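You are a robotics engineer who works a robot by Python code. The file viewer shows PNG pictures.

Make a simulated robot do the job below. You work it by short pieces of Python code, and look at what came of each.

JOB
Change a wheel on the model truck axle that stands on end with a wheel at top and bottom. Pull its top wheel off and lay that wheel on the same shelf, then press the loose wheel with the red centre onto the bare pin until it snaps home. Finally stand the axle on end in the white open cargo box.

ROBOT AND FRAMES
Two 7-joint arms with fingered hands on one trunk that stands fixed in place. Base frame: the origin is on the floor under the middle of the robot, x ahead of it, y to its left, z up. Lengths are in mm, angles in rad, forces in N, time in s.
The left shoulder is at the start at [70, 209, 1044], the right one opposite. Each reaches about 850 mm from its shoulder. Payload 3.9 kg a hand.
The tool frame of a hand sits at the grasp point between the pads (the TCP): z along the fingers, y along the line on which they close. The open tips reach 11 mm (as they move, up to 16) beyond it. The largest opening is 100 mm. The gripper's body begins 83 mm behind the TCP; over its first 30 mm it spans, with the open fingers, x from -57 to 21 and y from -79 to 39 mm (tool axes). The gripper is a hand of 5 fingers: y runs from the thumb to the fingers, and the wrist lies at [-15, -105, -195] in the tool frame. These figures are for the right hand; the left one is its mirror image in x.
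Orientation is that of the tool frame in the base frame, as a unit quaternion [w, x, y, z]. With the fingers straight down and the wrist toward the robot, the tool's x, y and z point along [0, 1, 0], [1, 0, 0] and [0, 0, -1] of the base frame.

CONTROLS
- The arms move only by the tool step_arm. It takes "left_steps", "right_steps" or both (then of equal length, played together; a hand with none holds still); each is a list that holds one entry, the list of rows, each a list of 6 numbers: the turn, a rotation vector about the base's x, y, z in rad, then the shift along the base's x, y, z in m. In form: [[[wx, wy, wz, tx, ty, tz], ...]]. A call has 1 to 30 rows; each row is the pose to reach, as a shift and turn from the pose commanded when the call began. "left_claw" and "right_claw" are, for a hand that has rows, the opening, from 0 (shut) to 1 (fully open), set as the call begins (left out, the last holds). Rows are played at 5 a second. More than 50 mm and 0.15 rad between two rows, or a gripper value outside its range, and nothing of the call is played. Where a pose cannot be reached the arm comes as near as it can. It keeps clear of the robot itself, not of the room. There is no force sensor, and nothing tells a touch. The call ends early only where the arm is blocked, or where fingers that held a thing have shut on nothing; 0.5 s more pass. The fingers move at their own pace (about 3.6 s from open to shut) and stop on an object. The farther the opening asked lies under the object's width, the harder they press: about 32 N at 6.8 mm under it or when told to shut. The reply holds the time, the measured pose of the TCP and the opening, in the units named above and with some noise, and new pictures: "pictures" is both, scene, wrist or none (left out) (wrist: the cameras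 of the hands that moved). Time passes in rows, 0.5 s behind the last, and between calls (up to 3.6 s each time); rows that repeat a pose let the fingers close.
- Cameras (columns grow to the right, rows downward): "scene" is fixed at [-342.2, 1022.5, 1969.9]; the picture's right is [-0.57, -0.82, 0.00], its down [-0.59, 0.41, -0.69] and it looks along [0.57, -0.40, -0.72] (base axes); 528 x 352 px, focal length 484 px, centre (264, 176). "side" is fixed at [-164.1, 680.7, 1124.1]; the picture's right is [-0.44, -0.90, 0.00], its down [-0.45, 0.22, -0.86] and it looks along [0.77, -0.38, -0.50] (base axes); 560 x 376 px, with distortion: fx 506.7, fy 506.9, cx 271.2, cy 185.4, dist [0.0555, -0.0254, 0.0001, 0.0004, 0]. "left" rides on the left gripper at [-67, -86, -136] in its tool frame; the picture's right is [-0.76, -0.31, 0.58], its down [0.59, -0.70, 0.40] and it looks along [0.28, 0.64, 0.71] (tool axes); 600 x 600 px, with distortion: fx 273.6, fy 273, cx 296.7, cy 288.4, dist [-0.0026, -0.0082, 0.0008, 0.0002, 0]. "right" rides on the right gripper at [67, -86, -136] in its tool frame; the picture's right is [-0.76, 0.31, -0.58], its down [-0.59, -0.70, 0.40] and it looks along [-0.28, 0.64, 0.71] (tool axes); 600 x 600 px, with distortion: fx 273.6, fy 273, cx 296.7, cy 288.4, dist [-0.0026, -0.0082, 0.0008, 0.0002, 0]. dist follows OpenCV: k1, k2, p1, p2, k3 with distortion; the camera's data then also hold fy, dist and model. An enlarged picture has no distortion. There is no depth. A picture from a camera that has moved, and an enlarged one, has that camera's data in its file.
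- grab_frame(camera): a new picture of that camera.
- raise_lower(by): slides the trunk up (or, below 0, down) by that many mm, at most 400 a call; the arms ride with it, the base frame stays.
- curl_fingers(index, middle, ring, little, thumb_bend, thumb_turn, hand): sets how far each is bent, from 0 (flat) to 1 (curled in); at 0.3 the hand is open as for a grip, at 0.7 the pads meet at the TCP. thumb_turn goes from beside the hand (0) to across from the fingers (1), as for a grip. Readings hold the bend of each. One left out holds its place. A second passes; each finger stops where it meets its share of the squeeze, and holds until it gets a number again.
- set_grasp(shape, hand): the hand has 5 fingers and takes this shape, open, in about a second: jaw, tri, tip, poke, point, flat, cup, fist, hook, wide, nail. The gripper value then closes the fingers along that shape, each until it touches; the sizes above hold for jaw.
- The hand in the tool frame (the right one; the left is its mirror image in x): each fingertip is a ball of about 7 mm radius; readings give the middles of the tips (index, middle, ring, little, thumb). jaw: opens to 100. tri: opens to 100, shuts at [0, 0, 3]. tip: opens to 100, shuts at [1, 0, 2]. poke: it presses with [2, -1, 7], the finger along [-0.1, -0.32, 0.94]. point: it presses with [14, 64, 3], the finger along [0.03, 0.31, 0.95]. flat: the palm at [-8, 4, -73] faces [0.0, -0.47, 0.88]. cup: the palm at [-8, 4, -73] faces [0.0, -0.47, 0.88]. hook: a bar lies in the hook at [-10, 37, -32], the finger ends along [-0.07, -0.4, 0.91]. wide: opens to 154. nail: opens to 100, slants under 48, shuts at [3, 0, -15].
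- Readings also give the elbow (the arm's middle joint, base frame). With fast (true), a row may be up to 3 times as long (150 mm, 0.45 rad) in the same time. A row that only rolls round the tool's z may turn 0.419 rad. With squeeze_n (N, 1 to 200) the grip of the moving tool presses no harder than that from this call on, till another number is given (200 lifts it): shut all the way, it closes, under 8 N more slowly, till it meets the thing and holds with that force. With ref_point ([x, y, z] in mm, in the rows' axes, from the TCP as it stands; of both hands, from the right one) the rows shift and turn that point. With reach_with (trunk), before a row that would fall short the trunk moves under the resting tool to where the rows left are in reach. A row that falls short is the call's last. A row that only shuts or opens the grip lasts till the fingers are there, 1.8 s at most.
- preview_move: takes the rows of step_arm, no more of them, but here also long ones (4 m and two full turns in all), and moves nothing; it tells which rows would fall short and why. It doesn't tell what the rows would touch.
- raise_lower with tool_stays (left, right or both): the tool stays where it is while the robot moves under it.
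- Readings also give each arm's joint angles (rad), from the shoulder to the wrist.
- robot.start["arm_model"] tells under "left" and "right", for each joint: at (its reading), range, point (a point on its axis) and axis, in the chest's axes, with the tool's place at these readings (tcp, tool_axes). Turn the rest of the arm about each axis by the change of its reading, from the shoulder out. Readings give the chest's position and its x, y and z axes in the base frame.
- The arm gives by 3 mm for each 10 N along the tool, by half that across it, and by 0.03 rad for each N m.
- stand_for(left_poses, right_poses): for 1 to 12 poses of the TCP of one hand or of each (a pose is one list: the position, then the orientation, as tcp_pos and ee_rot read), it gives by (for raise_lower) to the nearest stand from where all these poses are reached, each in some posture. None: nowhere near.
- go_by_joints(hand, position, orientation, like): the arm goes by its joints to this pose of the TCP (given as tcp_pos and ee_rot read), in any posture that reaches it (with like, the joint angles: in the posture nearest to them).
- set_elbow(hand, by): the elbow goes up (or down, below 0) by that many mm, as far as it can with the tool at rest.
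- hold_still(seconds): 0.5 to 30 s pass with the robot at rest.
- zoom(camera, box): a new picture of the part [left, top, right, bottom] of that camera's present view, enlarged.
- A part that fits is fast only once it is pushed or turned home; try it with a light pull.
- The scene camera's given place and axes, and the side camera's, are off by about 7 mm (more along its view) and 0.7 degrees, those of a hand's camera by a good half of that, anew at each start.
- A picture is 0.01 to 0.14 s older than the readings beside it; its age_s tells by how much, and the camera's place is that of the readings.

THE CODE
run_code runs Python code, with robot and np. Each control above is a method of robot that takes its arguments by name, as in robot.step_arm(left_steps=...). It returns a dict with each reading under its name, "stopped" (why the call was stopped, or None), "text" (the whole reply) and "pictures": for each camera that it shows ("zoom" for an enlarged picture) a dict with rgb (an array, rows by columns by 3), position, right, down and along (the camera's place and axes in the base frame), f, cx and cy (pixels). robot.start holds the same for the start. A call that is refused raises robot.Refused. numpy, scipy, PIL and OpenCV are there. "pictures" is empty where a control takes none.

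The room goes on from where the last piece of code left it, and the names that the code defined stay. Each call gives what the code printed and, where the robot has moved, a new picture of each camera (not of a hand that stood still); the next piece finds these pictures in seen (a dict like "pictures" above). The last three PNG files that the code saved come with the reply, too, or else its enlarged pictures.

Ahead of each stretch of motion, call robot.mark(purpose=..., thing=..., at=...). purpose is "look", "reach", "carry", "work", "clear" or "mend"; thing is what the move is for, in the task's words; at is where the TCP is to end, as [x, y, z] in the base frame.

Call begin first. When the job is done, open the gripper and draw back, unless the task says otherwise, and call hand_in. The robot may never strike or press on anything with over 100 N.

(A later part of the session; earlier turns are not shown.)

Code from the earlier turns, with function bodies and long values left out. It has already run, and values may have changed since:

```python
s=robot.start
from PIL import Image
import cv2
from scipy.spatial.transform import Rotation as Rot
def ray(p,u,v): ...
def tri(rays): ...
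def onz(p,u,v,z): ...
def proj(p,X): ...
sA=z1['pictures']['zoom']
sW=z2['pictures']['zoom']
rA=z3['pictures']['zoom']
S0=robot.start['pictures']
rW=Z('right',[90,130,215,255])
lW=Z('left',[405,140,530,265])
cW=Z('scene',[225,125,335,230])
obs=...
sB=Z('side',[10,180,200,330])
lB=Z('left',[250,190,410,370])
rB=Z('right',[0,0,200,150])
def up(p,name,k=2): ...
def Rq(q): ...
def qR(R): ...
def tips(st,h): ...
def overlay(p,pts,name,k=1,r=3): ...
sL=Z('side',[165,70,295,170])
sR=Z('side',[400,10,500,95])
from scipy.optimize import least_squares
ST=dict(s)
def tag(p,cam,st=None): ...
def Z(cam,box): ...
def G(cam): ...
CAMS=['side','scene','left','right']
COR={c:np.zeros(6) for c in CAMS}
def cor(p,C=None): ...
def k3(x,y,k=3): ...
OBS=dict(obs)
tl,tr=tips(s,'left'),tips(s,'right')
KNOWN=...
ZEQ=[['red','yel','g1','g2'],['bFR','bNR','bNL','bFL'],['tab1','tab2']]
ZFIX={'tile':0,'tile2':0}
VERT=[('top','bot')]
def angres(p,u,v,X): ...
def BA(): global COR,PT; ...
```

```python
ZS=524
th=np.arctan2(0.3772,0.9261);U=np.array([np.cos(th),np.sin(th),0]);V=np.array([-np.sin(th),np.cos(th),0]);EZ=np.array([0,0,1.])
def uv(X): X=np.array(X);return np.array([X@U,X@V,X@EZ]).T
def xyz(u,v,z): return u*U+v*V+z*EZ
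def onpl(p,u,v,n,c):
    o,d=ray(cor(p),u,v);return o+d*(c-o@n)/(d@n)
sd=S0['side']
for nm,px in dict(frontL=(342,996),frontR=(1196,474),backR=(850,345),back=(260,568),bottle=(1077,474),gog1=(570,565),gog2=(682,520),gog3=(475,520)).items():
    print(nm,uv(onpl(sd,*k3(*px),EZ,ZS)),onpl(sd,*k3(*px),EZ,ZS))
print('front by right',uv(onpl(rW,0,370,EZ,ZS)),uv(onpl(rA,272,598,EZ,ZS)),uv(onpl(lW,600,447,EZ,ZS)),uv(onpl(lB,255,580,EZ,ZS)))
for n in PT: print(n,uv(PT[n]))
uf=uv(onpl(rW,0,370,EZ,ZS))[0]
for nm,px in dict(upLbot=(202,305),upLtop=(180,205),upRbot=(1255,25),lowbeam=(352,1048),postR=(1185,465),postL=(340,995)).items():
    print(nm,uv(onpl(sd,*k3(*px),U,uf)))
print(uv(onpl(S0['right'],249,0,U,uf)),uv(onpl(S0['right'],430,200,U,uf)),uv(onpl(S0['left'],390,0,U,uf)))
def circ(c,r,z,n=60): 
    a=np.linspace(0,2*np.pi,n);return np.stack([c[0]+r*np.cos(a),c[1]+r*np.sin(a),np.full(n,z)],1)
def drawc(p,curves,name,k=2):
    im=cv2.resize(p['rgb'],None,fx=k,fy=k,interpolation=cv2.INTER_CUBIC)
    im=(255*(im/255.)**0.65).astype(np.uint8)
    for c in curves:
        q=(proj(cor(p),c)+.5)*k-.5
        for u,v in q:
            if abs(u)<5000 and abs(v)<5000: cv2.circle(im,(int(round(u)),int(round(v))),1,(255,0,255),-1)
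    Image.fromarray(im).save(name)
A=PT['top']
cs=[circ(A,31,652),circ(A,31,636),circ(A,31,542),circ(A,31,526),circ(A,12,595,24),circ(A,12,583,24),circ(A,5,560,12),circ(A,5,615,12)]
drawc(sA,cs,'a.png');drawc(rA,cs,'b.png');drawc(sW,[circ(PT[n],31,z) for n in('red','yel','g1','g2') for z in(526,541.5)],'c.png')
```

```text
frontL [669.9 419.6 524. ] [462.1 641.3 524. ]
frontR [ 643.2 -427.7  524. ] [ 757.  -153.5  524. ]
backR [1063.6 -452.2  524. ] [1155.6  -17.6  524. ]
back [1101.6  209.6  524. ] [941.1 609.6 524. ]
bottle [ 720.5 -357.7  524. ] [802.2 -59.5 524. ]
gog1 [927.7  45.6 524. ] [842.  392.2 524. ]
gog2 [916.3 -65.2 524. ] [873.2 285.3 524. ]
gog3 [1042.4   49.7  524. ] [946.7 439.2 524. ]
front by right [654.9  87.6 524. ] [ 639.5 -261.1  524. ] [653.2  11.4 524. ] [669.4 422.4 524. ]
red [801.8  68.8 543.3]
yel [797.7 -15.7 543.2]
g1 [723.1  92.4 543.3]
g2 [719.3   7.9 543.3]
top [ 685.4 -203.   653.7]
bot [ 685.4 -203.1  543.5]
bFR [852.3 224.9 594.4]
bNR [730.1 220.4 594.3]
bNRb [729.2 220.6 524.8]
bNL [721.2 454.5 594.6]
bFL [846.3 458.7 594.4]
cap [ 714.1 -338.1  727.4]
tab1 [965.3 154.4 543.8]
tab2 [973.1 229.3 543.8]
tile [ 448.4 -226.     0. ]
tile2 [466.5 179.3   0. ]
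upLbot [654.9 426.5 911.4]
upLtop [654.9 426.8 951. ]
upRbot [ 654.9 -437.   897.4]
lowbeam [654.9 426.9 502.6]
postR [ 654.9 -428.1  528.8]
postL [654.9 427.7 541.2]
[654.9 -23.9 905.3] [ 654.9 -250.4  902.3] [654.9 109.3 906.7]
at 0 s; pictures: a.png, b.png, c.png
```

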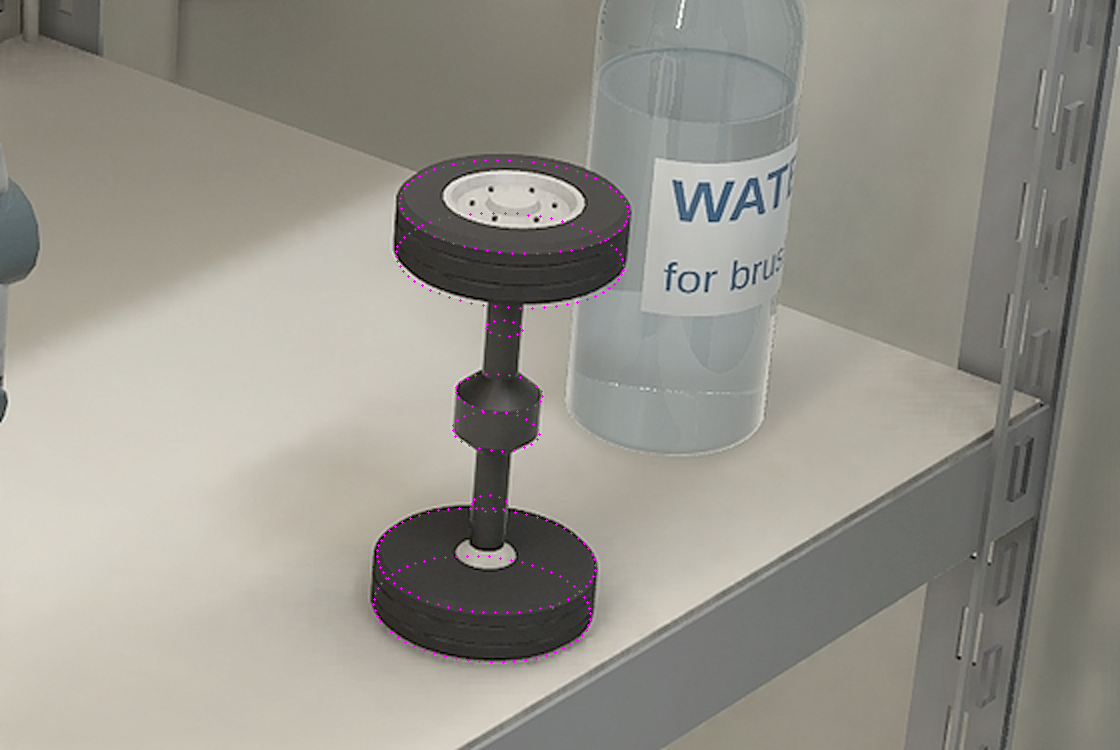

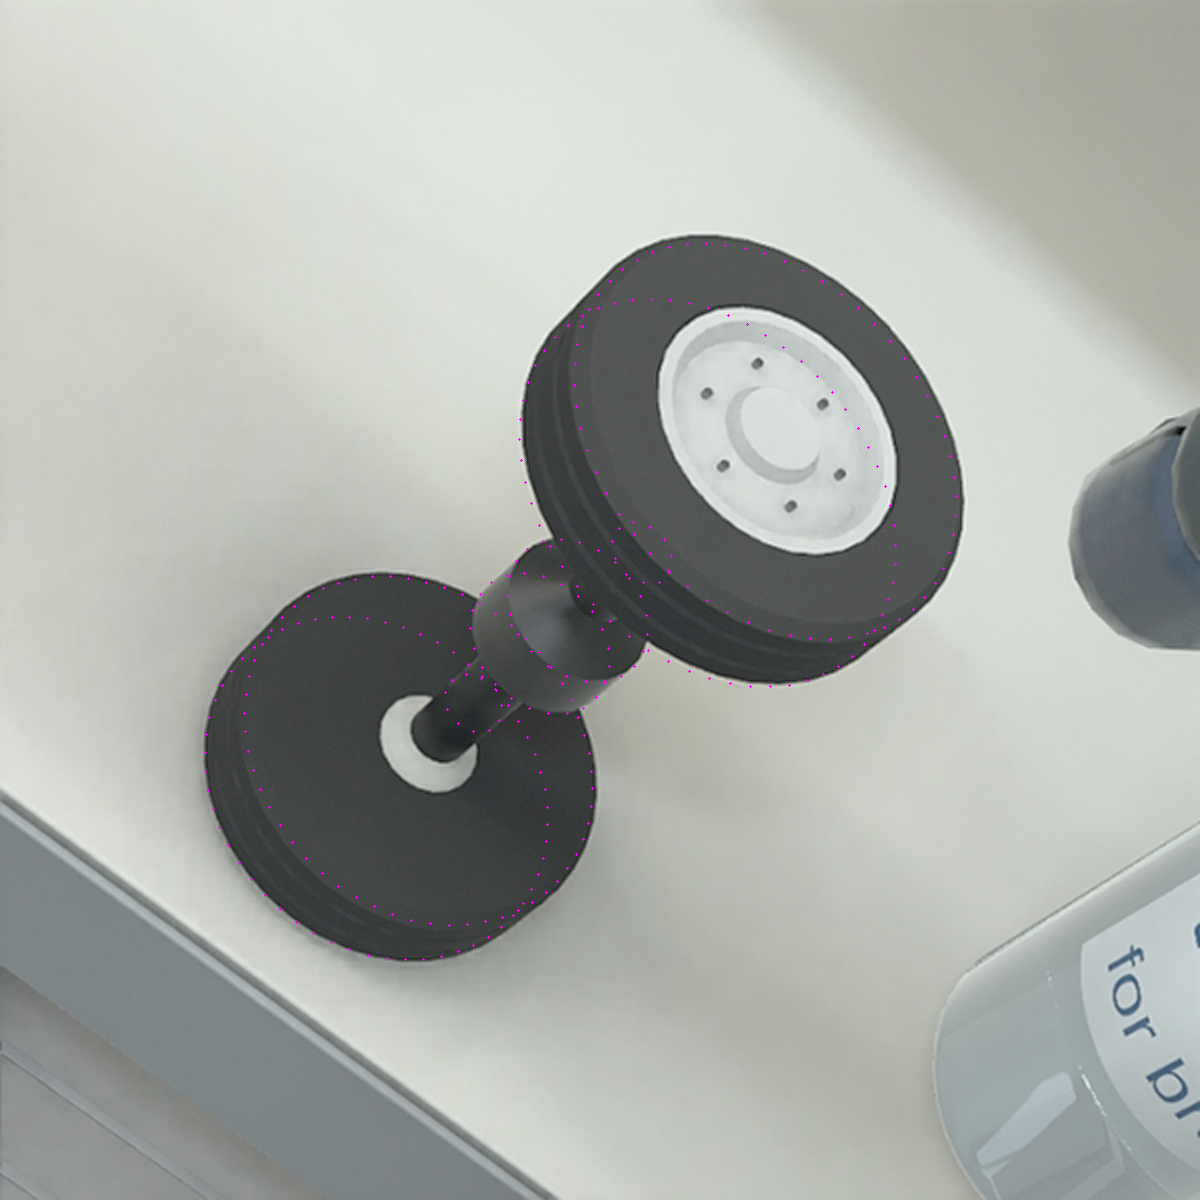

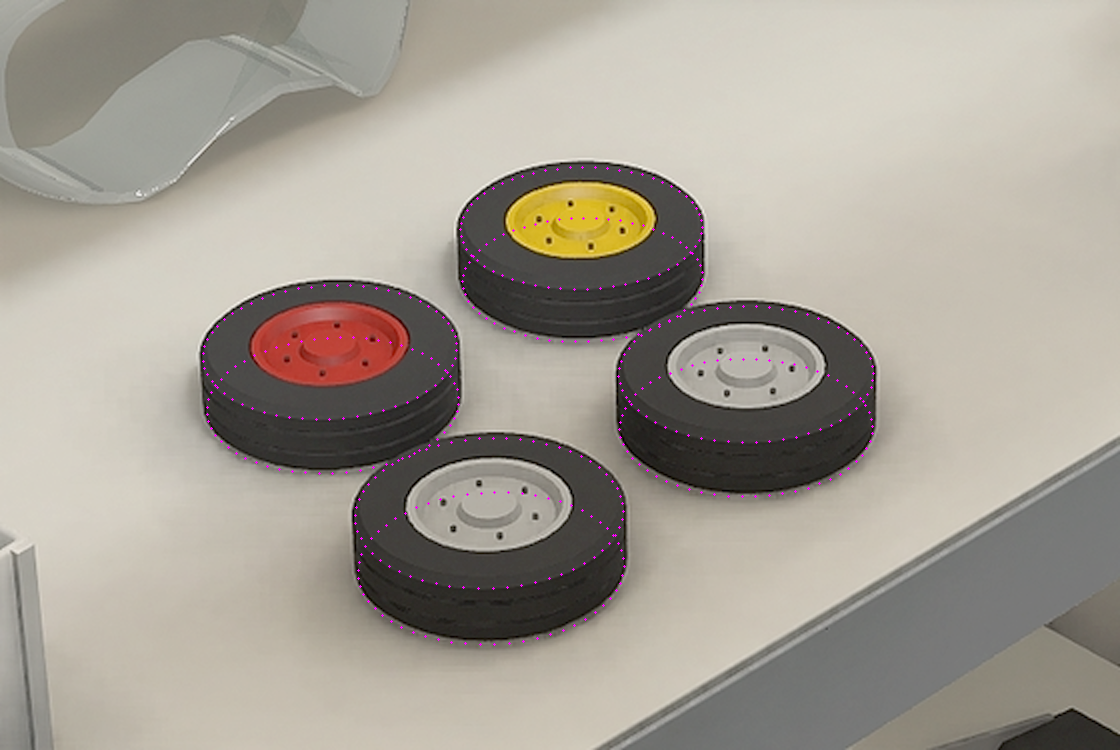

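```python
ZS=525
e=np.array([onpl(rW,0,370,EZ,ZS),onpl(rA,272,598,EZ,ZS),onpl(lW,600,447,EZ,ZS),onpl(lB,255,580,EZ,ZS),onpl(sd,*k3(342,996),EZ,ZS)])
m=np.polyfit(e[:,1],e[:,0],1);th=np.arctan(-m[0]);print(np.degrees(th))
U=np.array([np.cos(th),np.sin(th),0]);V=np.array([-np.sin(th),np.cos(th),0])
print(uv(e));uf=uv(e)[:,0].mean()
for n in PT: print(n,uv(PT[n]))
for nm,px in dict(upLbot=(202,305),upLtop=(180,205),upRbot=(1255,25),lowbeam=(352,1048),postR=(1185,465),postL=(340,995)).items():
    print(nm,uv(onpl(sd,*k3(*px),U,uf-2)),onpl(sd,*k3(*px),U,uf-2))
print('jar',tri([ray(cor(S0['scene']),*k3(631,895)),ray(cor(S0['left']),*k3(174,1030,2))]))
print('cup',tri([ray(cor(S0['scene']),*k3(711,967)),ray(cor(S0['side']),*k3(35,1078))]))
for z in(700,750): print('table corner',onpl(S0['scene'],*k3(800,978),EZ,z),onpl(S0['scene'],*k3(660,868),EZ,z),onpl(S0['left'],163,500,EZ,z))
AM=s['arm_model']
def fk(h,q,chest):
    m=AM[h];R=np.eye(3);t=np.zeros(3);P=[]
    for i in range(7):
        p=np.array(m['point'][i]);a=np.array(m['axis'][i]);a=a/np.linalg.norm(a)
        P.append(R@p+t)
        Ri=Rot.from_rotvec(a*(q[i]-m['at'][i])).as_matrix()
        t=R@(p-Ri@p)+t;R=R@Ri
    return R@np.array(m['tcp'])+t+chest,R@np.array(m['tool_axes']).T,np.array(P)+chest
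def Rz(d): return Rot.from_euler('z',d,degrees=True).as_matrix()
def Ry(d): return Rot.from_euler('y',d,degrees=True).as_matrix()
def Rx(d): return Rot.from_euler('x',d,degrees=True).as_matrix()
def Rdown(psi): return Rz(psi)@np.array([[0,1,0],[1,0,0],[0,0,-1.]]).T
def Rside(head,pitch): return Rz(head)@Ry(pitch)@np.array([[0,0,1],[0,-1,0],[1,0,0.]]).T
def pose(p,R): return [float(x) for x in p]+qR(R)
box=(PT['bFR']+PT['bNR']+PT['bNL']+PT['bFL'])/4;print(box)
L=[pose([711,70,650],Rdown(-20)),pose([711,70,690],Rdown(-20)),pose([717,366,541],Rdown(-30)),pose([717,366,541],Rdown(42)),pose([620,570,740],Rdown(35)),pose([620,570,652],Rdown(35))]
r=robot.stand_for(left_poses=L,right_poses=[pose([711,70,592],Rside(65,8))]*6);print(r['text'])
```

```text
19.680188352341958
[[ 650.   115.4  525. ]
 [ 649.7 -232.9  525. ]
 [ 651.6   40.1  525. ]
 [ 650.1  450.5  525. ]
 [ 650.2  448.6  525. ]]
red [798.  103.5 543.3]
yel [797.7  18.8 543.2]
g1 [718.4 123.7 543.3]
g2 [718.3  39.  543.3]
top [ 693.6 -173.2  653.7]
bot [ 693.5 -173.3  543.5]
bFR [841.8 261.6 594.4]
bNR [719.9 251.8 594.3]
bNRb [718.9 252.  524.8]
bNL [700.8 485.3 594.6]
bFL [825.7 494.9 594.4]
cap [ 728.1 -306.9  727.4]
tab1 [957.7 196.  543.8]
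tab2 [962.2 271.3 543.8]
tile [ 457.7 -206.4    0. ]
tile2 [458.3 199.3   0. ]
upLbot [648.3 449.2 906.7] [459.2 641.3 906.7]
upLtop [648.3 449.5 947.2] [459.  641.6 947.2]
upRbot [ 648.3 -362.6  906.8] [ 732.5 -123.1  906.8]
lowbeam [648.3 449.5 489. ] [459.  641.6 489. ]
postR [ 648.3 -354.7  553.1] [ 729.9 -115.6  553.1]
postL [648.3 450.3 528.3] [458.8 642.4 528.3]
jar (array([260.5, 764.5, 816.1]), [4.2, 4.2])
cup (array([175.3, 737.9, 801.8]), [2.0, 2.0])
table corner [163.2 651.7 700. ] [336.1 700.8 700. ] [253.7 801.9 700. ]
table corner [143.2 666.3 750. ] [309.3 713.5 750. ] [266.5 725.4 750. ]
[601.2 611.6 594.4]
by: None
at 0 s; pictures: scene, side
```

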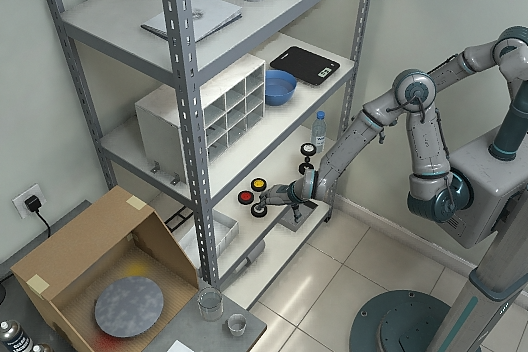

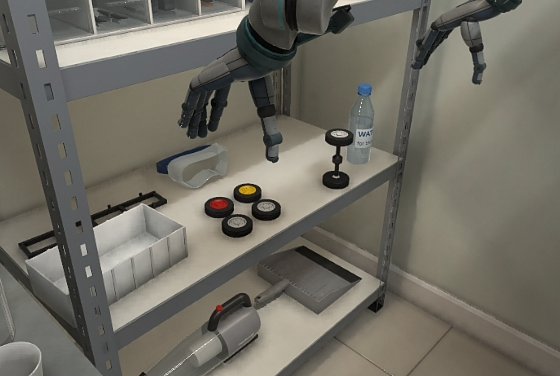

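```python
for p in L: print(np.round(p[:3]),robot.stand_for(left_poses=[p])['text'])
for hd in (45,65,80): print(hd,robot.stand_for(right_poses=[pose([711,70,592],Rside(hd,8))])['text'])
def ik(h,p,R,q0,cz,w=1.0):
    ch=np.array([0,0,cz]);rg=np.array(AM[h]['range']);q0=np.array(q0,float)
    def f(q):
        a,b,_=fk(h,q,ch)
        return np.concatenate([a-p,300*Rot.from_matrix(b@R.T).as_rotvec(),w*(q-q0)])
    o=least_squares(f,np.clip(q0,rg[:,0]+.031,rg[:,1]-.031),bounds=(rg[:,0]+.03,rg[:,1]-.03))
    return o.x,np.linalg.norm(o.fun[:6]),fk(h,o.x,ch)[2]
ql,qr=s['left_joint angles'],s['right_joint angles']
for cz in (880,800,720):
    print('cz',cz)
    for p in L:
        q,e_,P=ik('left',np.array(p[:3]),Rq(p[3:]),ql,cz);print(p[:3],round(e_,1),np.round(q,2).tolist(),P[3])
    for hd in (50,65,80):
        q,e_,P=ik('right',np.array([711,70,592]),Rside(hd,8),qr,cz);print('R',hd,round(e_,1),np.round(q,2).tolist(),P[3])
```

```text
[711.  70. 650.] by: -200.0
[711.  70. 690.] by: -100.0
[717. 366. 541.] by: None
[717. 366. 541.] by: -300.0
[620. 570. 740.] by: -100.0
[620. 570. 652.] by: -200.0
45 by: -300.0
65 by: -300.0
80 by: -400.0
cz 880
[711.0, 70.0, 650.0] 0.0 [2.12, -0.37, -0.25, 1.16, -2.25, 0.56, 2.15] [315.8 110.9 998. ]
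[711.0, 70.0, 690.0] 0.0 [2.2, -0.37, -0.24, 1.17, -2.34, 0.63, 2.2] [ 305.9  110.8 1016.7]
[717.0, 366.0, 541.0] 0.1 [1.48, 0.18, -0.89, 0.45, -1.79, 1.17, 1.43] [346.6 283.3 837. ]
[717.0, 366.0, 541.0] 0.0 [1.83, 0.14, -0.1, 0.93, -0.59, -0.51, 1.31] [353.1 251.3 924. ]
[620.0, 570.0, 740.0] 0.0 [1.96, 0.02, -1.19, 1.16, -1.99, 0.97, 2.26] [340.1 242.3 979.1]
[620.0, 570.0, 652.0] 0.0 [1.86, 0.06, -1.06, 1.18, -1.84, 0.79, 2.21] [348.2 252.1 948.2]
R 50 0.0 [1.12, 0.27, 1.39, 1.19, 2.83, -0.97, -2.49] [ 324.7 -257.7  750.9]
R 65 0.0 [1.51, 0.13, 0.69, 1.14, 2.77, -0.9, -1.79] [ 356.4 -227.1  841. ]
R 80 0.0 [1.43, 0.19, 0.79, 0.95, 2.02, -0.72, -1.36] [ 351.2 -241.8  818.7]
cz 800
[711.0, 70.0, 650.0] 0.0 [2.27, -0.37, -0.25, 1.16, -2.42, 0.71, 2.25] [296.5 111.  951.9]
[711.0, 70.0, 690.0] 0.0 [2.32, -0.37, -0.26, 1.13, -2.49, 0.81, 2.29] [288.4 111.4 963.5]
[717.0, 366.0, 541.0] 0.0 [1.71, 0.1, -0.87, 0.68, -1.92, 1.26, 1.37] [354.4 260.  820.4]
[717.0, 366.0, 541.0] 0.0 [2.03, 0.15, -0.09, 1.05, -0.53, -0.59, 1.24] [337.9 254.1 900.4]
[620.0, 570.0, 740.0] 0.0 [2.03, 0.03, -1.31, 1.07, -2.12, 1.16, 2.31] [330.8 245.6 920.7]
[620.0, 570.0, 652.0] 0.0 [1.95, 0.02, -1.18, 1.17, -1.97, 0.96, 2.26] [341.  242.7 896.6]
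R 50 7.1 [0.93, 0.34, 1.84, 1.39, 2.83, -0.88, -2.97] [ 300.6 -278.1  639.1]
R 65 0.0 [1.65, 0.29, 0.86, 1.36, 2.83, -0.8, -2.05] [ 353.3 -269.2  802.4]
R 80 0.0 [1.68, 0.25, 0.73, 1.2, 2.19, -0.67, -1.45] [ 354.7 -261.7  808.2]
cz 720
[711.0, 70.0, 650.0] 0.0 [2.35, -0.37, -0.29, 1.07, -2.55, 0.91, 2.31] [282.4 112.2 891.7]
[711.0, 70.0, 690.0] 0.0 [2.37, -0.37, -0.34, 0.99, -2.6, 1.03, 2.32] [279.3 113.4 896.1]
[717.0, 366.0, 541.0] 0.0 [1.85, 0.07, -0.92, 0.72, -2.02, 1.38, 1.4] [349.6 253.1 781.3]
[717.0, 366.0, 541.0] 0.0 [2.19, 0.16, -0.07, 1.08, -0.45, -0.73, 1.17] [318.4 257.5 860.9]
[620.0, 570.0, 740.0] 0.0 [2.09, 0.1, -1.42, 0.86, -2.24, 1.37, 2.37] [318.8 265.6 857. ]
[620.0, 570.0, 652.0] 0.0 [2.02, 0.03, -1.29, 1.08, -2.11, 1.14, 2.31] [331.8 244.6 838.7]
R 50 100.1 [2.27, -0.37, 0.0, 1.4, 2.83, -0.59, -0.89] [ 295.2 -104.   869.2]
R 65 15.4 [1.7, 0.43, 1.04, 1.46, 2.83, -0.65, -2.27] [ 342.6 -304.7  739.2]
R 80 0.0 [1.91, 0.27, 0.66, 1.34, 2.27, -0.62, -1.43] [ 344.4 -267.4  791.9]
at 0 s; pictures: scene, side
```

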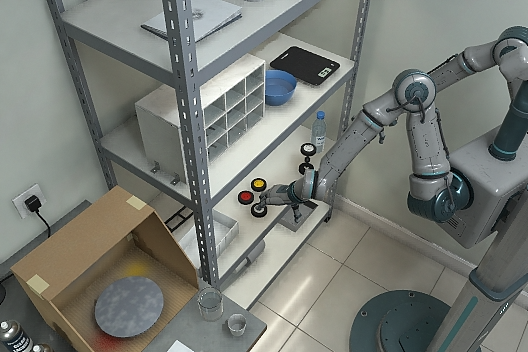

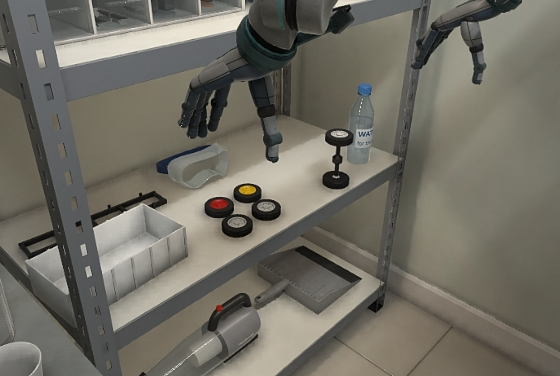

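```python
def ik3(h,p,R,q3,sg,cz):
    ch=np.array([0,0,cz]);best=None
    for q5 in(-2,0,2):
        def f(x):
            q=np.insert(x,2,q3);a,b,_=fk(h,q,ch)
            return np.concatenate([a-p,300*Rot.from_matrix(b@R.T).as_rotvec()])
        o=least_squares(f,[1.8,0,1.1,q5,sg*.7,-q5],bounds=([-1,-1,0.03,-7,min(0,sg*3),-7],[3,2,2.5,7,max(0,sg*3),7]),max_nfev=40)
        if o.cost<.01:
            q=np.insert(o.x,2,q3);q[[4,6]]=(q[[4,6]]+np.pi)%(2*np.pi)-np.pi;return q
cz=830
for nm,h,p,R in [('ax-20','left',[711,70,650],Rdown(-20)),('ax0','left',[711,70,650],Rdown(0)),('ax-35','left',[711,70,650],Rdown(-35)),('red42','left',[717,366,541],Rdown(42)),('red-28','left',[717,366,541],Rdown(-28)),('box','left',[620,570,652],Rdown(25)),('R55','right',[711,70,592],Rside(55,8)),('R70','right',[711,70,592],Rside(70,8)),('R80','right',[711,70,592],Rside(80,8))]:
    print(nm)
    for q3 in (0,.5,1,1.5):
        a=[ik3(h,np.array(p),R,q3*(-1 if h=='left' else 1),sg,cz) for sg in(1,-1)]
        print('  ',[None if q is None else np.round(q,2).tolist() for q in a], None if a[0] is None else fk(h,a[0],np.array([0,0,cz]))[2][3])
def row(p0,R0,p,R): return Rot.from_matrix(R@R0.T).as_rotvec().tolist()+((np.array(p)-p0)/1000).tolist()
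CMD={'left':(np.array([380,455,853.]),Rdown(22.2)),'right':(np.array([500,-0.2,847.3]),Rq(s['right_ee_rot']))}
dz=np.array([0,0,1044-cz])
r=robot.preview_move(right_steps=[[row(*CMD['right'],np.array([680,-15,600])+dz,Rside(70,8)),row(*CMD['right'],np.array([711,70,592])+dz,Rside(70,8))]])
print({k:v for k,v in r.items()})
```

```text
ax-20
   [[2.24, -0.2, 0.0, 1.17, -2.78, 0.54, 2.48], [2.24, -0.2, 0.0, 1.17, 0.63, -0.53, -0.39]] [309.8 151.6 982.2]
   [[2.15, -0.53, -0.5, 1.17, -2.07, 0.8, 2.07], [2.15, -0.53, -0.5, 1.17, 1.49, -0.8, -0.66]] [298.5  76.2 949. ]
   [[1.93, -0.72, -1.0, 1.17, -1.74, 1.08, 1.96], [1.93, -0.72, -1.0, 1.17, 1.98, -1.08, -0.6]] [293.5  36.8 896.4]
   [[1.64, -0.79, -1.5, 1.17, -1.52, 1.3, 1.94], [1.64, -0.79, -1.5, 1.17, 2.34, -1.3, -0.47]] [293.   24.2 843.5]
ax0
   [[2.27, -0.29, 0.0, 1.2, 3.05, 0.49, -3.01], [2.27, -0.29, 0.0, 1.2, 0.16, -0.49, 0.38]] [300.9 127.3 984.9]
   [[2.18, -0.62, -0.5, 1.2, -2.31, 0.67, 2.68], [2.18, -0.62, -0.5, 1.2, 1.18, -0.67, -0.12]] [284.9  53.4 946.8]
   [[1.94, -0.81, -1.0, 1.2, -1.92, 0.92, 2.5], [1.94, -0.81, -1.0, 1.2, 1.71, -0.92, -0.16]] [278.   17.4 893.6]
   [[1.64, -0.88, -1.5, 1.2, -1.69, 1.13, 2.44], [1.64, -0.88, -1.5, 1.2, 2.06, -1.13, -0.09]] [276.9   6.3 842.8]
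ax-35
   [[2.18, -0.14, 0.0, 1.08, -2.66, 0.71, 2.03], [2.19, -0.14, 0.0, 1.08, 0.84, -0.71, -0.75]] [320.3 168.6 970.2]
   [[2.11, -0.44, -0.5, 1.08, -2.07, 0.97, 1.74], [2.11, -0.44, -0.5, 1.08, 1.59, -0.97, -0.89]] [312.9  99.  943.6]
   [[1.9, -0.63, -1.0, 1.08, -1.73, 1.24, 1.64], [1.9, -0.63, -1.0, 1.08, 2.09, -1.24, -0.81]] [309.5  59.4 895.3]
   [[1.64, -0.7, -1.5, 1.08, -1.49, 1.46, 1.63], [1.64, -0.7, -1.5, 1.08, 2.5, -1.46, -0.67]] [309.3  46.  843.7]
red42
   [[1.96, 0.2, 0.0, 1.02, 2.13, 0.59, -2.09], [1.96, 0.2, 0.0, 1.02, -0.71, -0.59, 1.36]] [342.1 266.4 910.8]
   [[1.89, -0.09, -0.5, 1.02, -3.11, 0.49, -2.61], [1.89, -0.09, -0.5, 1.02, 0.28, -0.49, 0.77]] [351.9 196.1 895.5]
   [[1.7, -0.3, -1.0, 1.02, -2.28, 0.65, -3.09], [1.7, -0.3, -1.0, 1.02, 1.19, -0.65, 0.39]] [352.6 147.9 849.2]
   [[1.44, -0.38, -1.5, 1.02, -1.84, 0.89, 3.03], [1.44, -0.38, -1.5, 1.02, 1.77, -0.89, 0.36]] [346.2 129.8 792.1]
red-28
   [[1.79, 0.4, 0.0, 0.67, -2.78, 0.9, 1.65], [1.79, 0.4, 0.0, 0.67, 0.84, -0.9, -1.02]] [335.9 319.8 859.9]
   [[1.74, 0.21, -0.5, 0.67, -2.21, 1.05, 1.46], [1.74, 0.21, -0.5, 0.67, 1.5, -1.05, -1.12]] [349.2 282.6 852.5]
   [[1.61, 0.07, -1.0, 0.67, -1.74, 1.25, 1.38], [1.61, 0.07, -1.0, 0.67, 2.1, -1.25, -1.07]] [356.2 253.2 825.6]
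   [[1.43, 0.01, -1.5, 0.67, -1.32, 1.44, 1.39], [1.43, 0.01, -1.5, 0.67, 2.65, -1.44, -0.93]] [354.9 240.7 788. ]
box
   [[2.42, 0.82, 0.0, 1.15, 2.22, 0.61, -3.1], [2.42, 0.82, 0.0, 1.15, -0.61, -0.61, 0.35]] [222.3 419.2 958.1]
   [[2.3, 0.43, -0.5, 1.15, -2.8, 0.55, 2.47], [2.3, 0.43, -0.5, 1.15, 0.62, -0.55, -0.39]] [278.4 341.9 980.8]
   [[2.01, 0.13, -1.0, 1.15, -1.98, 0.89, 2.02], [2.01, 0.13, -1.0, 1.15, 1.63, -0.88, -0.65]] [332.3 271.1 936. ]
   [[1.66, 0.01, -1.5, 1.15, -1.56, 1.27, 1.94], [1.66, 0.01, -1.5, 1.15, 2.28, -1.27, -0.5]] [356.8 242.1 853.6]
R55
   [[1.88, -0.47, 0.0, 1.34, -0.14, 1.09, 1.25], [1.88, -0.47, 0.0, 1.34, -2.69, -1.09, -1.3]] [323.7 -78.2 880.3]
   [[1.77, -0.03, 0.5, 1.34, -0.42, 1.1, 0.76], [1.77, -0.03, 0.5, 1.34, -2.97, -1.1, -1.79]] [ 357.2 -186.3  860.3]
   [[1.49, 0.27, 1.0, 1.33, -0.63, 0.99, 0.36], [1.49, 0.27, 1.0, 1.34, 3.05, -0.99, -2.25]] [ 352.2 -261.2  791.1]
   [[1.15, 0.38, 1.5, 1.33, -0.74, 0.84, 0.03], [1.15, 0.38, 1.5, 1.34, 2.84, -0.84, -2.67]] [ 323.5 -287.4  714. ]
R70
   [[1.83, -0.32, 0.0, 1.25, -0.64, 1.1, 1.45], [1.83, -0.32, 0.0, 1.25, 3.1, -1.1, -1.1]] [ 342.4 -119.2  871.5]
   [[1.73, 0.07, 0.5, 1.25, -0.86, 0.9, 1.1], [1.73, 0.07, 0.5, 1.25, 2.76, -0.9, -1.57]] [ 358.9 -215.9  850.1]
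   [[1.48, 0.33, 1.0, 1.25, -0.98, 0.66, 0.8], [1.48, 0.33, 1.0, 1.25, 2.5, -0.66, -2.01]] [ 347.9 -279.8  789.7]
   [[1.17, 0.43, 1.5, 1.25, -0.99, 0.43, 0.47], [1.17, 0.43, 1.5, 1.25, 2.37, -0.43, -2.45]] [ 321.9 -302.3  721.9]
R80
   [[1.77, -0.23, 0.0, 1.12, -0.96, 1.1, 1.61], [1.77, -0.23, 0.0, 1.12, 2.78, -1.1, -0.94]] [ 351.  -143.3  855.9]
   [[1.68, 0.1, 0.5, 1.12, -1.24, 0.84, 1.42], [1.68, 0.1, 0.5, 1.12, 2.34, -0.84, -1.28]] [ 359.2 -224.4  836.4]
   [[1.47, 0.33, 1.0, 1.12, -1.49, 0.55, 1.32], [1.47, 0.33, 1.0, 1.12, 1.93, -0.55, -1.54]] [ 347.5 -278.7  785.3]
   [[1.19, 0.42, 1.5, 1.12, -1.83, 0.27, 1.38], [1.19, 0.42, 1.5, 1.12, 1.45, -0.27, -1.63]] [ 324.9 -298.4  725.8]
{'stopped': None, 'text': 'every row is in reach\nright fingertips at the last pose, as now bent (base frame): [[763.0, 52.0, 812.0], [765.0, 53.0, 795.0], [763.0, 47.0, 779.0], [751.0, 27.0, 767.0], [657.0, 92.0, 806.0]]', 'every row is in reach': '', 'right fingertips at the last pose, as now bent (base frame)': [[763.0, 52.0, 812.0], [765.0, 53.0, 795.0], [763.0, 47.0, 779.0], [751.0, 27.0, 767.0], [657.0, 92.0, 806.0]], 'pictures': {}}
at 0 s; pictures: scene, side
```

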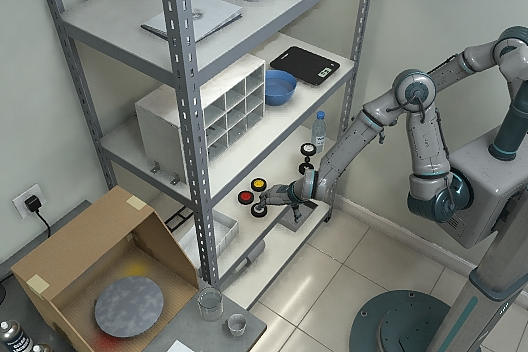

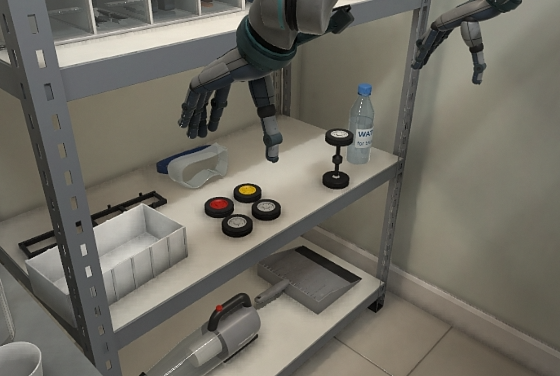

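```python
for cz in (820,780):
    dz=np.array([0,0,1044-cz])
    route=[([660,110,720],-22),([711,70,650],-22),([711,70,700],-22),([760,180,680],-10),([760,180,541],-10),([740,250,590],-20),([717,366,580],-30),([717,366,541],-30),([711,150,700],-22),([711,70,650],-22),([711,70,750],-22),([620,570,750],20),([620,570,652],20),([620,570,720],20),([450,450,740],20)]
    r=robot.preview_move(left_steps=[[row(*CMD['left'],np.array(p)+dz,Rdown(a)) for p,a in route]]);print(cz,r['text'])
    r=robot.preview_move(right_steps=[[row(*CMD['right'],np.array([680,-15,600])+dz,Rside(68,8)),row(*CMD['right'],np.array([711,70,592])+dz,Rside(68,8))]],left_steps=[[row(*CMD['left'],np.array(p)+dz,Rdown(a)) for p,a in route[:2]]]);print(r['text'])
```

```text
820 every row is in reach
left fingertips at the last pose, as now bent (base frame): [[504.0, 463.0, 964.0], [500.0, 480.0, 960.0], [495.0, 496.0, 964.0], [486.0, 509.0, 985.0], [396.0, 430.0, 961.0]]
every row is in reach
left fingertips at the last pose, as now bent (base frame): [[760.0, 44.0, 874.0], [768.0, 59.0, 870.0], [775.0, 75.0, 874.0], [777.0, 90.0, 895.0], [657.0, 92.0, 871.0]]
right fingertips at the last pose, as now bent (base frame): [[762.0, 50.0, 822.0], [765.0, 51.0, 805.0], [762.0, 45.0, 789.0], [750.0, 25.0, 777.0], [658.0, 94.0, 816.0]]
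780 every row is in reach
left fingertips at the last pose, as now bent (base frame): [[504.0, 463.0, 1004.0], [500.0, 480.0, 1000.0], [495.0, 496.0, 1004.0], [486.0, 509.0, 1025.0], [396.0, 430.0, 1001.0]]
every row is in reach
left fingertips at the last pose, as now bent (base frame): [[760.0, 44.0, 914.0], [768.0, 59.0, 910.0], [775.0, 75.0, 914.0], [777.0, 90.0, 935.0], [657.0, 92.0, 911.0]]
right fingertips at the last pose, as now bent (base frame): [[762.0, 50.0, 862.0], [765.0, 51.0, 845.0], [762.0, 45.0, 829.0], [750.0, 25.0, 817.0], [658.0, 94.0, 856.0]]
at 0 s; pictures: scene, side
```

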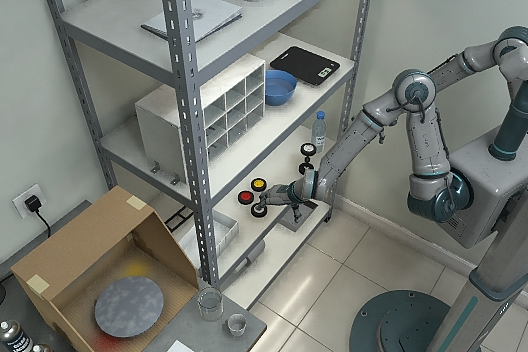

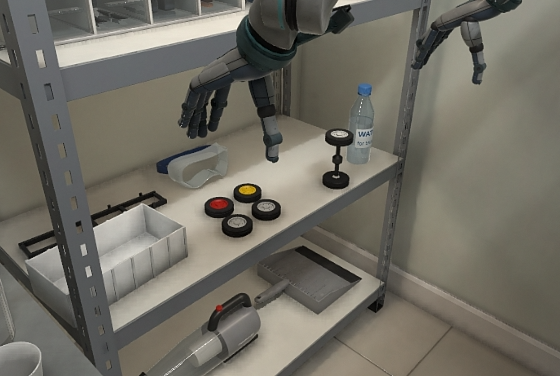

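```python
def upd(r):
    ST.update({k:v for k,v in r.items() if k not in('pictures','text')});return r
def show(hs=('left','right'),full=False):
    print('t',ST['clock'],'stopped',ST['stopped'],'chest',ST['chest position'])
    for h in hs:
        p=np.array(ST[h+'_tcp_pos']);dr=Rot.from_matrix(Rq(ST[h+'_ee_rot'])@CMD[h][1].T).as_rotvec()
        print(h,p,'err',p-CMD[h][0],'rot',np.round(np.degrees(dr),2).tolist(),'w',ST[h+'_gripper_width'])
        print('  tips',ST[h+'_fingertips'],'bend',ST[h+'_bend'])
        if full: print('  q',ST[h+'_joint angles'],'elbow',ST[h+'_elbow'])
robot.mark(purpose='reach',thing='model truck axle',at=[711,70,592])
r=upd(robot.raise_lower(by=-220))
for h in CMD: CMD[h]=(CMD[h][0]-[0,0,220],CMD[h][1])
r=upd(robot.set_grasp(shape='tri',hand='left'))
print(r['text']);show(full=True)
```

```text
clock: 4.2
left_tcp_pos: [380.8, 455.2, 633.4]
left_ee_rot: [0.0, 0.558, 0.83, 0.001]
left_gripper_width: 99.8
left_shape: tri
left_bend: [0.31, 0.3, 0.9, 0.91, 0.29, 0.98]
left_fingertips: [[-8.0, 55.3, 0.2], [8.5, 57.2, 3.8], [23.9, -15.2, -35.3], [35.3, -14.3, -41.1], [0.2, -58.6, 3.1]]
left_joint angles: [2.635, -0.124, -0.911, 2.337, -1.534, 0.75, 1.051]
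left_elbow: [226.0, 193.2, 1067.0]
right_tcp_pos: [499.7, -1.0, 628.7]
right_ee_rot: [0.001, 0.558, 0.83, 0.002]
right_gripper_width: 100.0
right_shape: jaw
right_bend: [0.3, 0.3, 0.3, 0.3, 0.3, 0.98]
right_fingertips: [[5.9, 55.1, 0.4], [-11.0, 56.8, 4.5], [-29.0, 57.4, 0.3], [-43.5, 52.8, -21.8], [0.0, -57.8, 3.2]]
right_joint angles: [2.737, -0.134, 0.412, 2.075, 1.447, 0.072, -1.475]
right_elbow: [208.5, -159.4, 1072.9]
trunk travel left (down, up): [-466.0, 374.0]
chest position: [-0.1, -0.3, 823.7]
chest axes: [[1.0, 0.0, 0.0], [0.0, 1.0, 0.0], [0.0, 0.0, 1.0]]
t 4.2 stopped None chest [-0.1, -0.3, 823.7]
left [380.8 455.2 633.4] err [0.8 0.2 0.4] rot [0.1, -0.06, -0.03] w 99.8
  tips [[-8.0, 55.3, 0.2], [8.5, 57.2, 3.8], [23.9, -15.2, -35.3], [35.3, -14.3, -41.1], [0.2, -58.6, 3.1]] bend [0.31, 0.3, 0.9, 0.91, 0.29, 0.98]
  q [2.635, -0.124, -0.911, 2.337, -1.534, 0.75, 1.051] elbow [226.0, 193.2, 1067.0]
right [499.7  -1.  628.7] err [-0.3 -0.8  1.4] rot [0.0, 0.0, 0.0] w 100.0
  tips [[5.9, 55.1, 0.4], [-11.0, 56.8, 4.5], [-29.0, 57.4, 0.3], [-43.5, 52.8, -21.8], [0.0, -57.8, 3.2]] bend [0.3, 0.3, 0.3, 0.3, 0.3, 0.98]
  q [2.737, -0.134, 0.412, 2.075, 1.447, 0.072, -1.475] elbow [208.5, -159.4, 1072.9]
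at 4 s; pictures: scene, right, left, side
```

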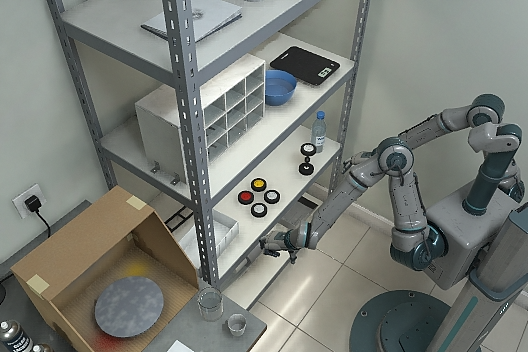

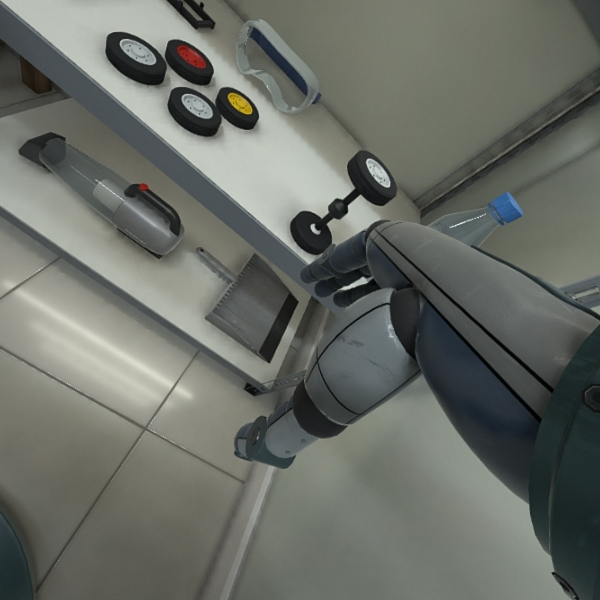

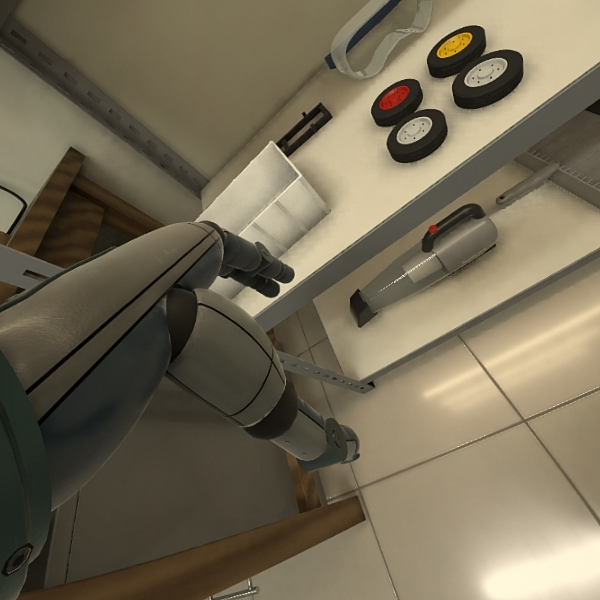

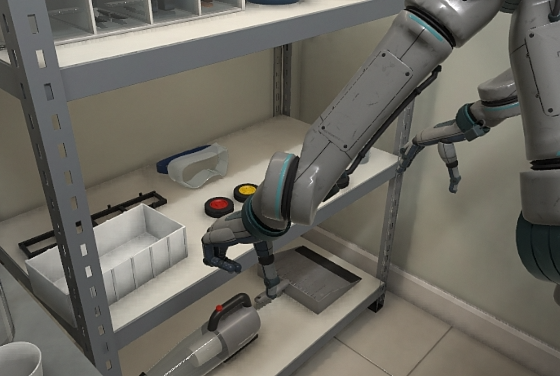

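```python
ST1=dict(ST)
rA2=Z('right',[282,140,406,264]); lW2=Z('left',[365,15,530,175]); sL2=Z('side',[190,200,310,315]); 
```

```text
at 4 s; pictures: 035_zoom.png, 036_zoom.png, 037_zoom.png
```

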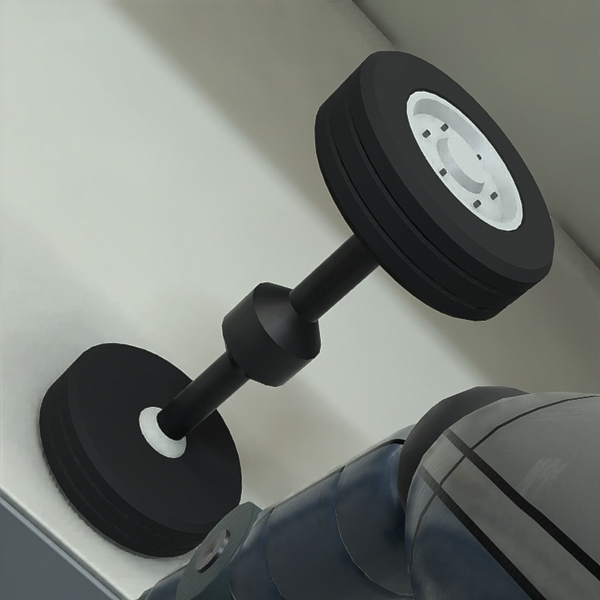

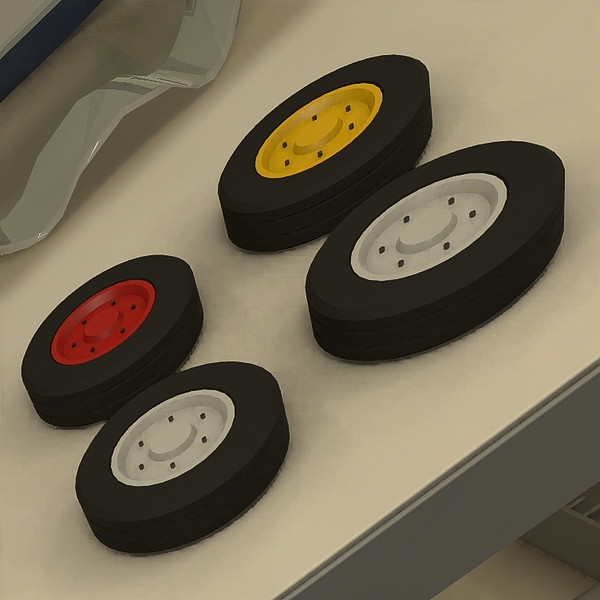

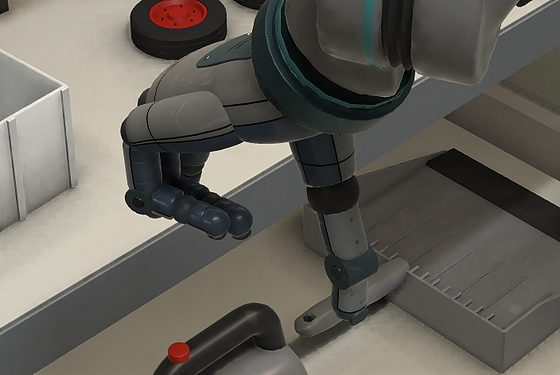

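```python
from scipy import ndimage as ndi
def rim(p,u,v,thr=None):
    g=p['rgb'].astype(float).max(2);g=ndi.gaussian_filter(g,0.7)
    k=4;G_=cv2.resize(g,None,fx=k,fy=k,interpolation=cv2.INTER_LINEAR)
    if thr is None: thr=(np.median(g[int(v)-4:int(v)+5,int(u)-4:int(u)+5])+38)/2
    lab,_=ndi.label(G_>thr);m=ndi.binary_fill_holes(lab==lab[int(v*k),int(u*k)])
    c=max(cv2.findContours(m.astype(np.uint8),cv2.RETR_EXTERNAL,cv2.CHAIN_APPROX_NONE)[0],key=len)[:,0]
    c=(c+.5)/k-.5
    return c[::max(1,len(c)//150)]
def rays(p,c):
    q=cor(p);d=np.array([ray(q,*x)[1] for x in c]);return np.array(q['position']),d
def fitcirc(p,c,z):
    o,d=rays(p,c);X=o+d*((z-o[2])/d[:,2])[:,None]
    f=lambda x:np.hypot(X[:,0]-x[0],X[:,1]-x[1])-x[2]
    r=least_squares(f,[*X[:,:2].mean(0),18],loss='cauchy',f_scale=.1)
    return r.x,np.median(abs(r.fun))
OBS['top'].append((rA2,464,160));OBS['bot'].append((rA2,163,432))
for n,px in dict(red=(103,322),yel=(319,131),g1=(173,437),g2=(428,228)).items(): OBS[n].append((lW2,*px))
OBS['cap'].append((tag(seen['right'],'right'),517,204))
def refine(names):
  for n in names:
    for i,(p,u,v) in enumerate(OBS[n]):
        x,e_=fitcirc(p,rim(p,u,v),PT[n][2]);q=proj(cor(p),[x[0],x[1],PT[n][2]])[0]
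        print(n,p['cam'],np.round(x,2).tolist(),round(e_,2),q-[u,v])
        if np.hypot(*(q-[u,v]))<6: OBS[n][i]=(p,*q)
refine(('red','yel','g1','g2','top'))
BA()
```

```text
red side [717.07, 366.09, 19.03] 0.05 [-0.1 -0.2]
red right [716.53, 366.22, 19.15] 0.05 [ 0.2 -0.3]
red left [717.12, 366.93, 19.02] 0.04 [-1.9 -0.5]
red scene [717.2, 366.04, 19.01] 0.1 [-0.4 -0.6]
red left [714.29, 367.35, 18.83] 0.04 [-1.8  0.1]
yel side [745.66, 286.24, 19.08] 0.05 [-0.7 -1.3]
yel right [745.33, 286.46, 19.21] 0.05 [0.2 0.1]
yel left [745.74, 287.26, 19.08] 0.04 [-2.2 -0.8]
yel scene [745.44, 286.1, 19.17] 0.09 [-0.1 -0.3]
yel left [742.46, 288.46, 18.84] 0.06 [-2.9 -0.2]
g1 side [635.28, 358.16, 19.06] 0.05 [ 0.1 -0.6]
g1 right [634.48, 357.86, 19.12] 0.04 [0.8 0.1]
g1 left [635.46, 358.72, 19.04] 0.04 [-1.9 -1.1]
g1 left [633.56, 359.11, 18.9] 0.04 [-2.8  0.6]
g2 side [663.79, 278.29, 19.06] 0.05 [ 0.2 -0.8]
g2 right [663.23, 278.15, 19.15] 0.04 [1.2 0. ]
g2 left [664.1, 279.04, 19.05] 0.03 [-2.5 -0.9]
g2 left [661.77, 280.15, 18.87] 0.04 [-2.7 -1. ]
top side [712.26, 70.12, 19.07] 0.07 [-0.1 -0.6]
top right [711.91, 70.72, 19.26] 0.04 [ 1.  -0.7]
top scene [710.53, 70.73, 19.23] 0.1 [ 0.5 -0.1]
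top right [713.18, 71.69, 19.38] 0.05 [ 1.9 -0.1]
cost 19.599447216039856
side [-0.46, -0.24, 0.24] [-6.7 -1.5  2.5]
scene [-0.47, 0.6, 0.63] [-3.6  3.1  2.4]
left [-0.18, 0.21, 0.28] [-0.6  0.5  1. ]
right [-0.02, 0.23, 0.1] [-1.9  1.1  0.3]
red [718.  366.5 542. ] [1.8 0.9 1.2] [0.1, 0.2, 0.3, 0.1, 0.4]
yel [746.5 286.6 542.1] [1.8 1.  1.2] [0.1, 0.1, 0.4, 0.2, 0.6]
g1 [636.1 358.4 542. ] [1.5 0.8 1.2] [0.0, 0.4, 0.2, 0.1]
g2 [664.6 278.4 542. ] [1.6 0.9 1.2] [0.0, 0.3, 0.4, 0.3]
top [711.8  70.8 653.4] [1.6 0.8 1.1] [0.1, 0.3, 0.5, 0.3]
bot [711.7  70.7 542.7] [1.6 0.8 1.3] [0.2, 0.7, 0.3]
bFR [705.8 530.5 593.3] [2.  1.1 1.4] [0.1, 0.7, 0.9]
bNR [594.  479.9 593.2] [1.6 0.9 1.4] [1.0, 0.4, 1.3, 4.0]
bNRb [593.1 479.8 523.3] [1.8 1.  1.6] [0.0, 0.1, 0.2]
bNL [496.9 694.1 593.5] [1.6 1.2 1.4] [0.6, 1.6]
bFL [611.6 745.5 593.4] [2.  1.5 1.4] [0.1, 0.4]
cap [793.1 -47.5 725.8] [3.6 1.8 1.7] [1.2, 2.3, 1.0]
tab1 [837.8 507.8 542.1] [2.6 1.4 1.8] [0.1, 0.6, 0.5]
tab2 [816.7 580.5 542.1] [2.6 1.5 1.8] [0.2, 1.3, 1.2]
tile [500.7 -39.5   0. ] [3.1 2.8 1. ] [0.7, 0.4]
tile2 [363.8 342.2   0. ] [3.  2.7 1. ] [1.9, 1.6]
at 4 s; pictures: none, as the robot has not moved
```

```python
ZS=523.5
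def sph(p,C,r,n=50):
    d=C-cor(p)['position'];d/=np.linalg.norm(d);a=np.cross(d,EZ);a/=np.linalg.norm(a);b=np.cross(d,a)
    t=np.linspace(0,2*np.pi,n);return np.vstack([C+r*(np.outer(np.cos(t),a)+np.outer(np.sin(t),b)),C])
def axes(h,q,chest):
    m=AM[h];R=np.eye(3);t=np.zeros(3);out=[]
    for i in range(7):
        p=np.array(m['point'][i]);a=np.array(m['axis'][i]);a=a/np.linalg.norm(a)
        out.append((R@p+t+chest,R@a))
        Ri=Rot.from_rotvec(a*(q[i]-m['at'][i])).as_matrix()
        t=R@(p-Ri@p)+t;R=R@Ri
    return out
ax=axes('left',ST['left_joint angles'],np.array(ST['chest position']))
W56=tri(ax[4:6]);W67=tri(ax[5:7]);print(W56,W67,ax[5][0],ax[6][0])
w1=Z('side',[190,80,400,290]);w2=Z('scene',[250,170,370,270]);w3=Z('side',[395,60,545,200])
cs=lambda p,ax:[sph(p,tri(ax[4:6])[0],45),sph(p,ax[5][0],45),sph(p,ax[6][0],45),sph(p,ax[4][0],45)]
drawc(w1,cs(w1,ax),'a.png');drawc(w2,cs(w2,ax),'b.png')
axr=axes('right',ST['right_joint angles'],np.array(ST['chest position']))
drawc(w3,cs(w3,axr)+[sph(w3,np.array(seen['right']['position']),25)],'c.png')
```

```text
(array([277.4, 428.8, 827.5]), [0.0, 0.0]) (array([277.4, 428.7, 827.5]), [0.0, 0.0]) [277.3 428.7 827.5] [307.9 441.2 783.5]
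at 4 s; pictures: a.png, b.png, c.png
```

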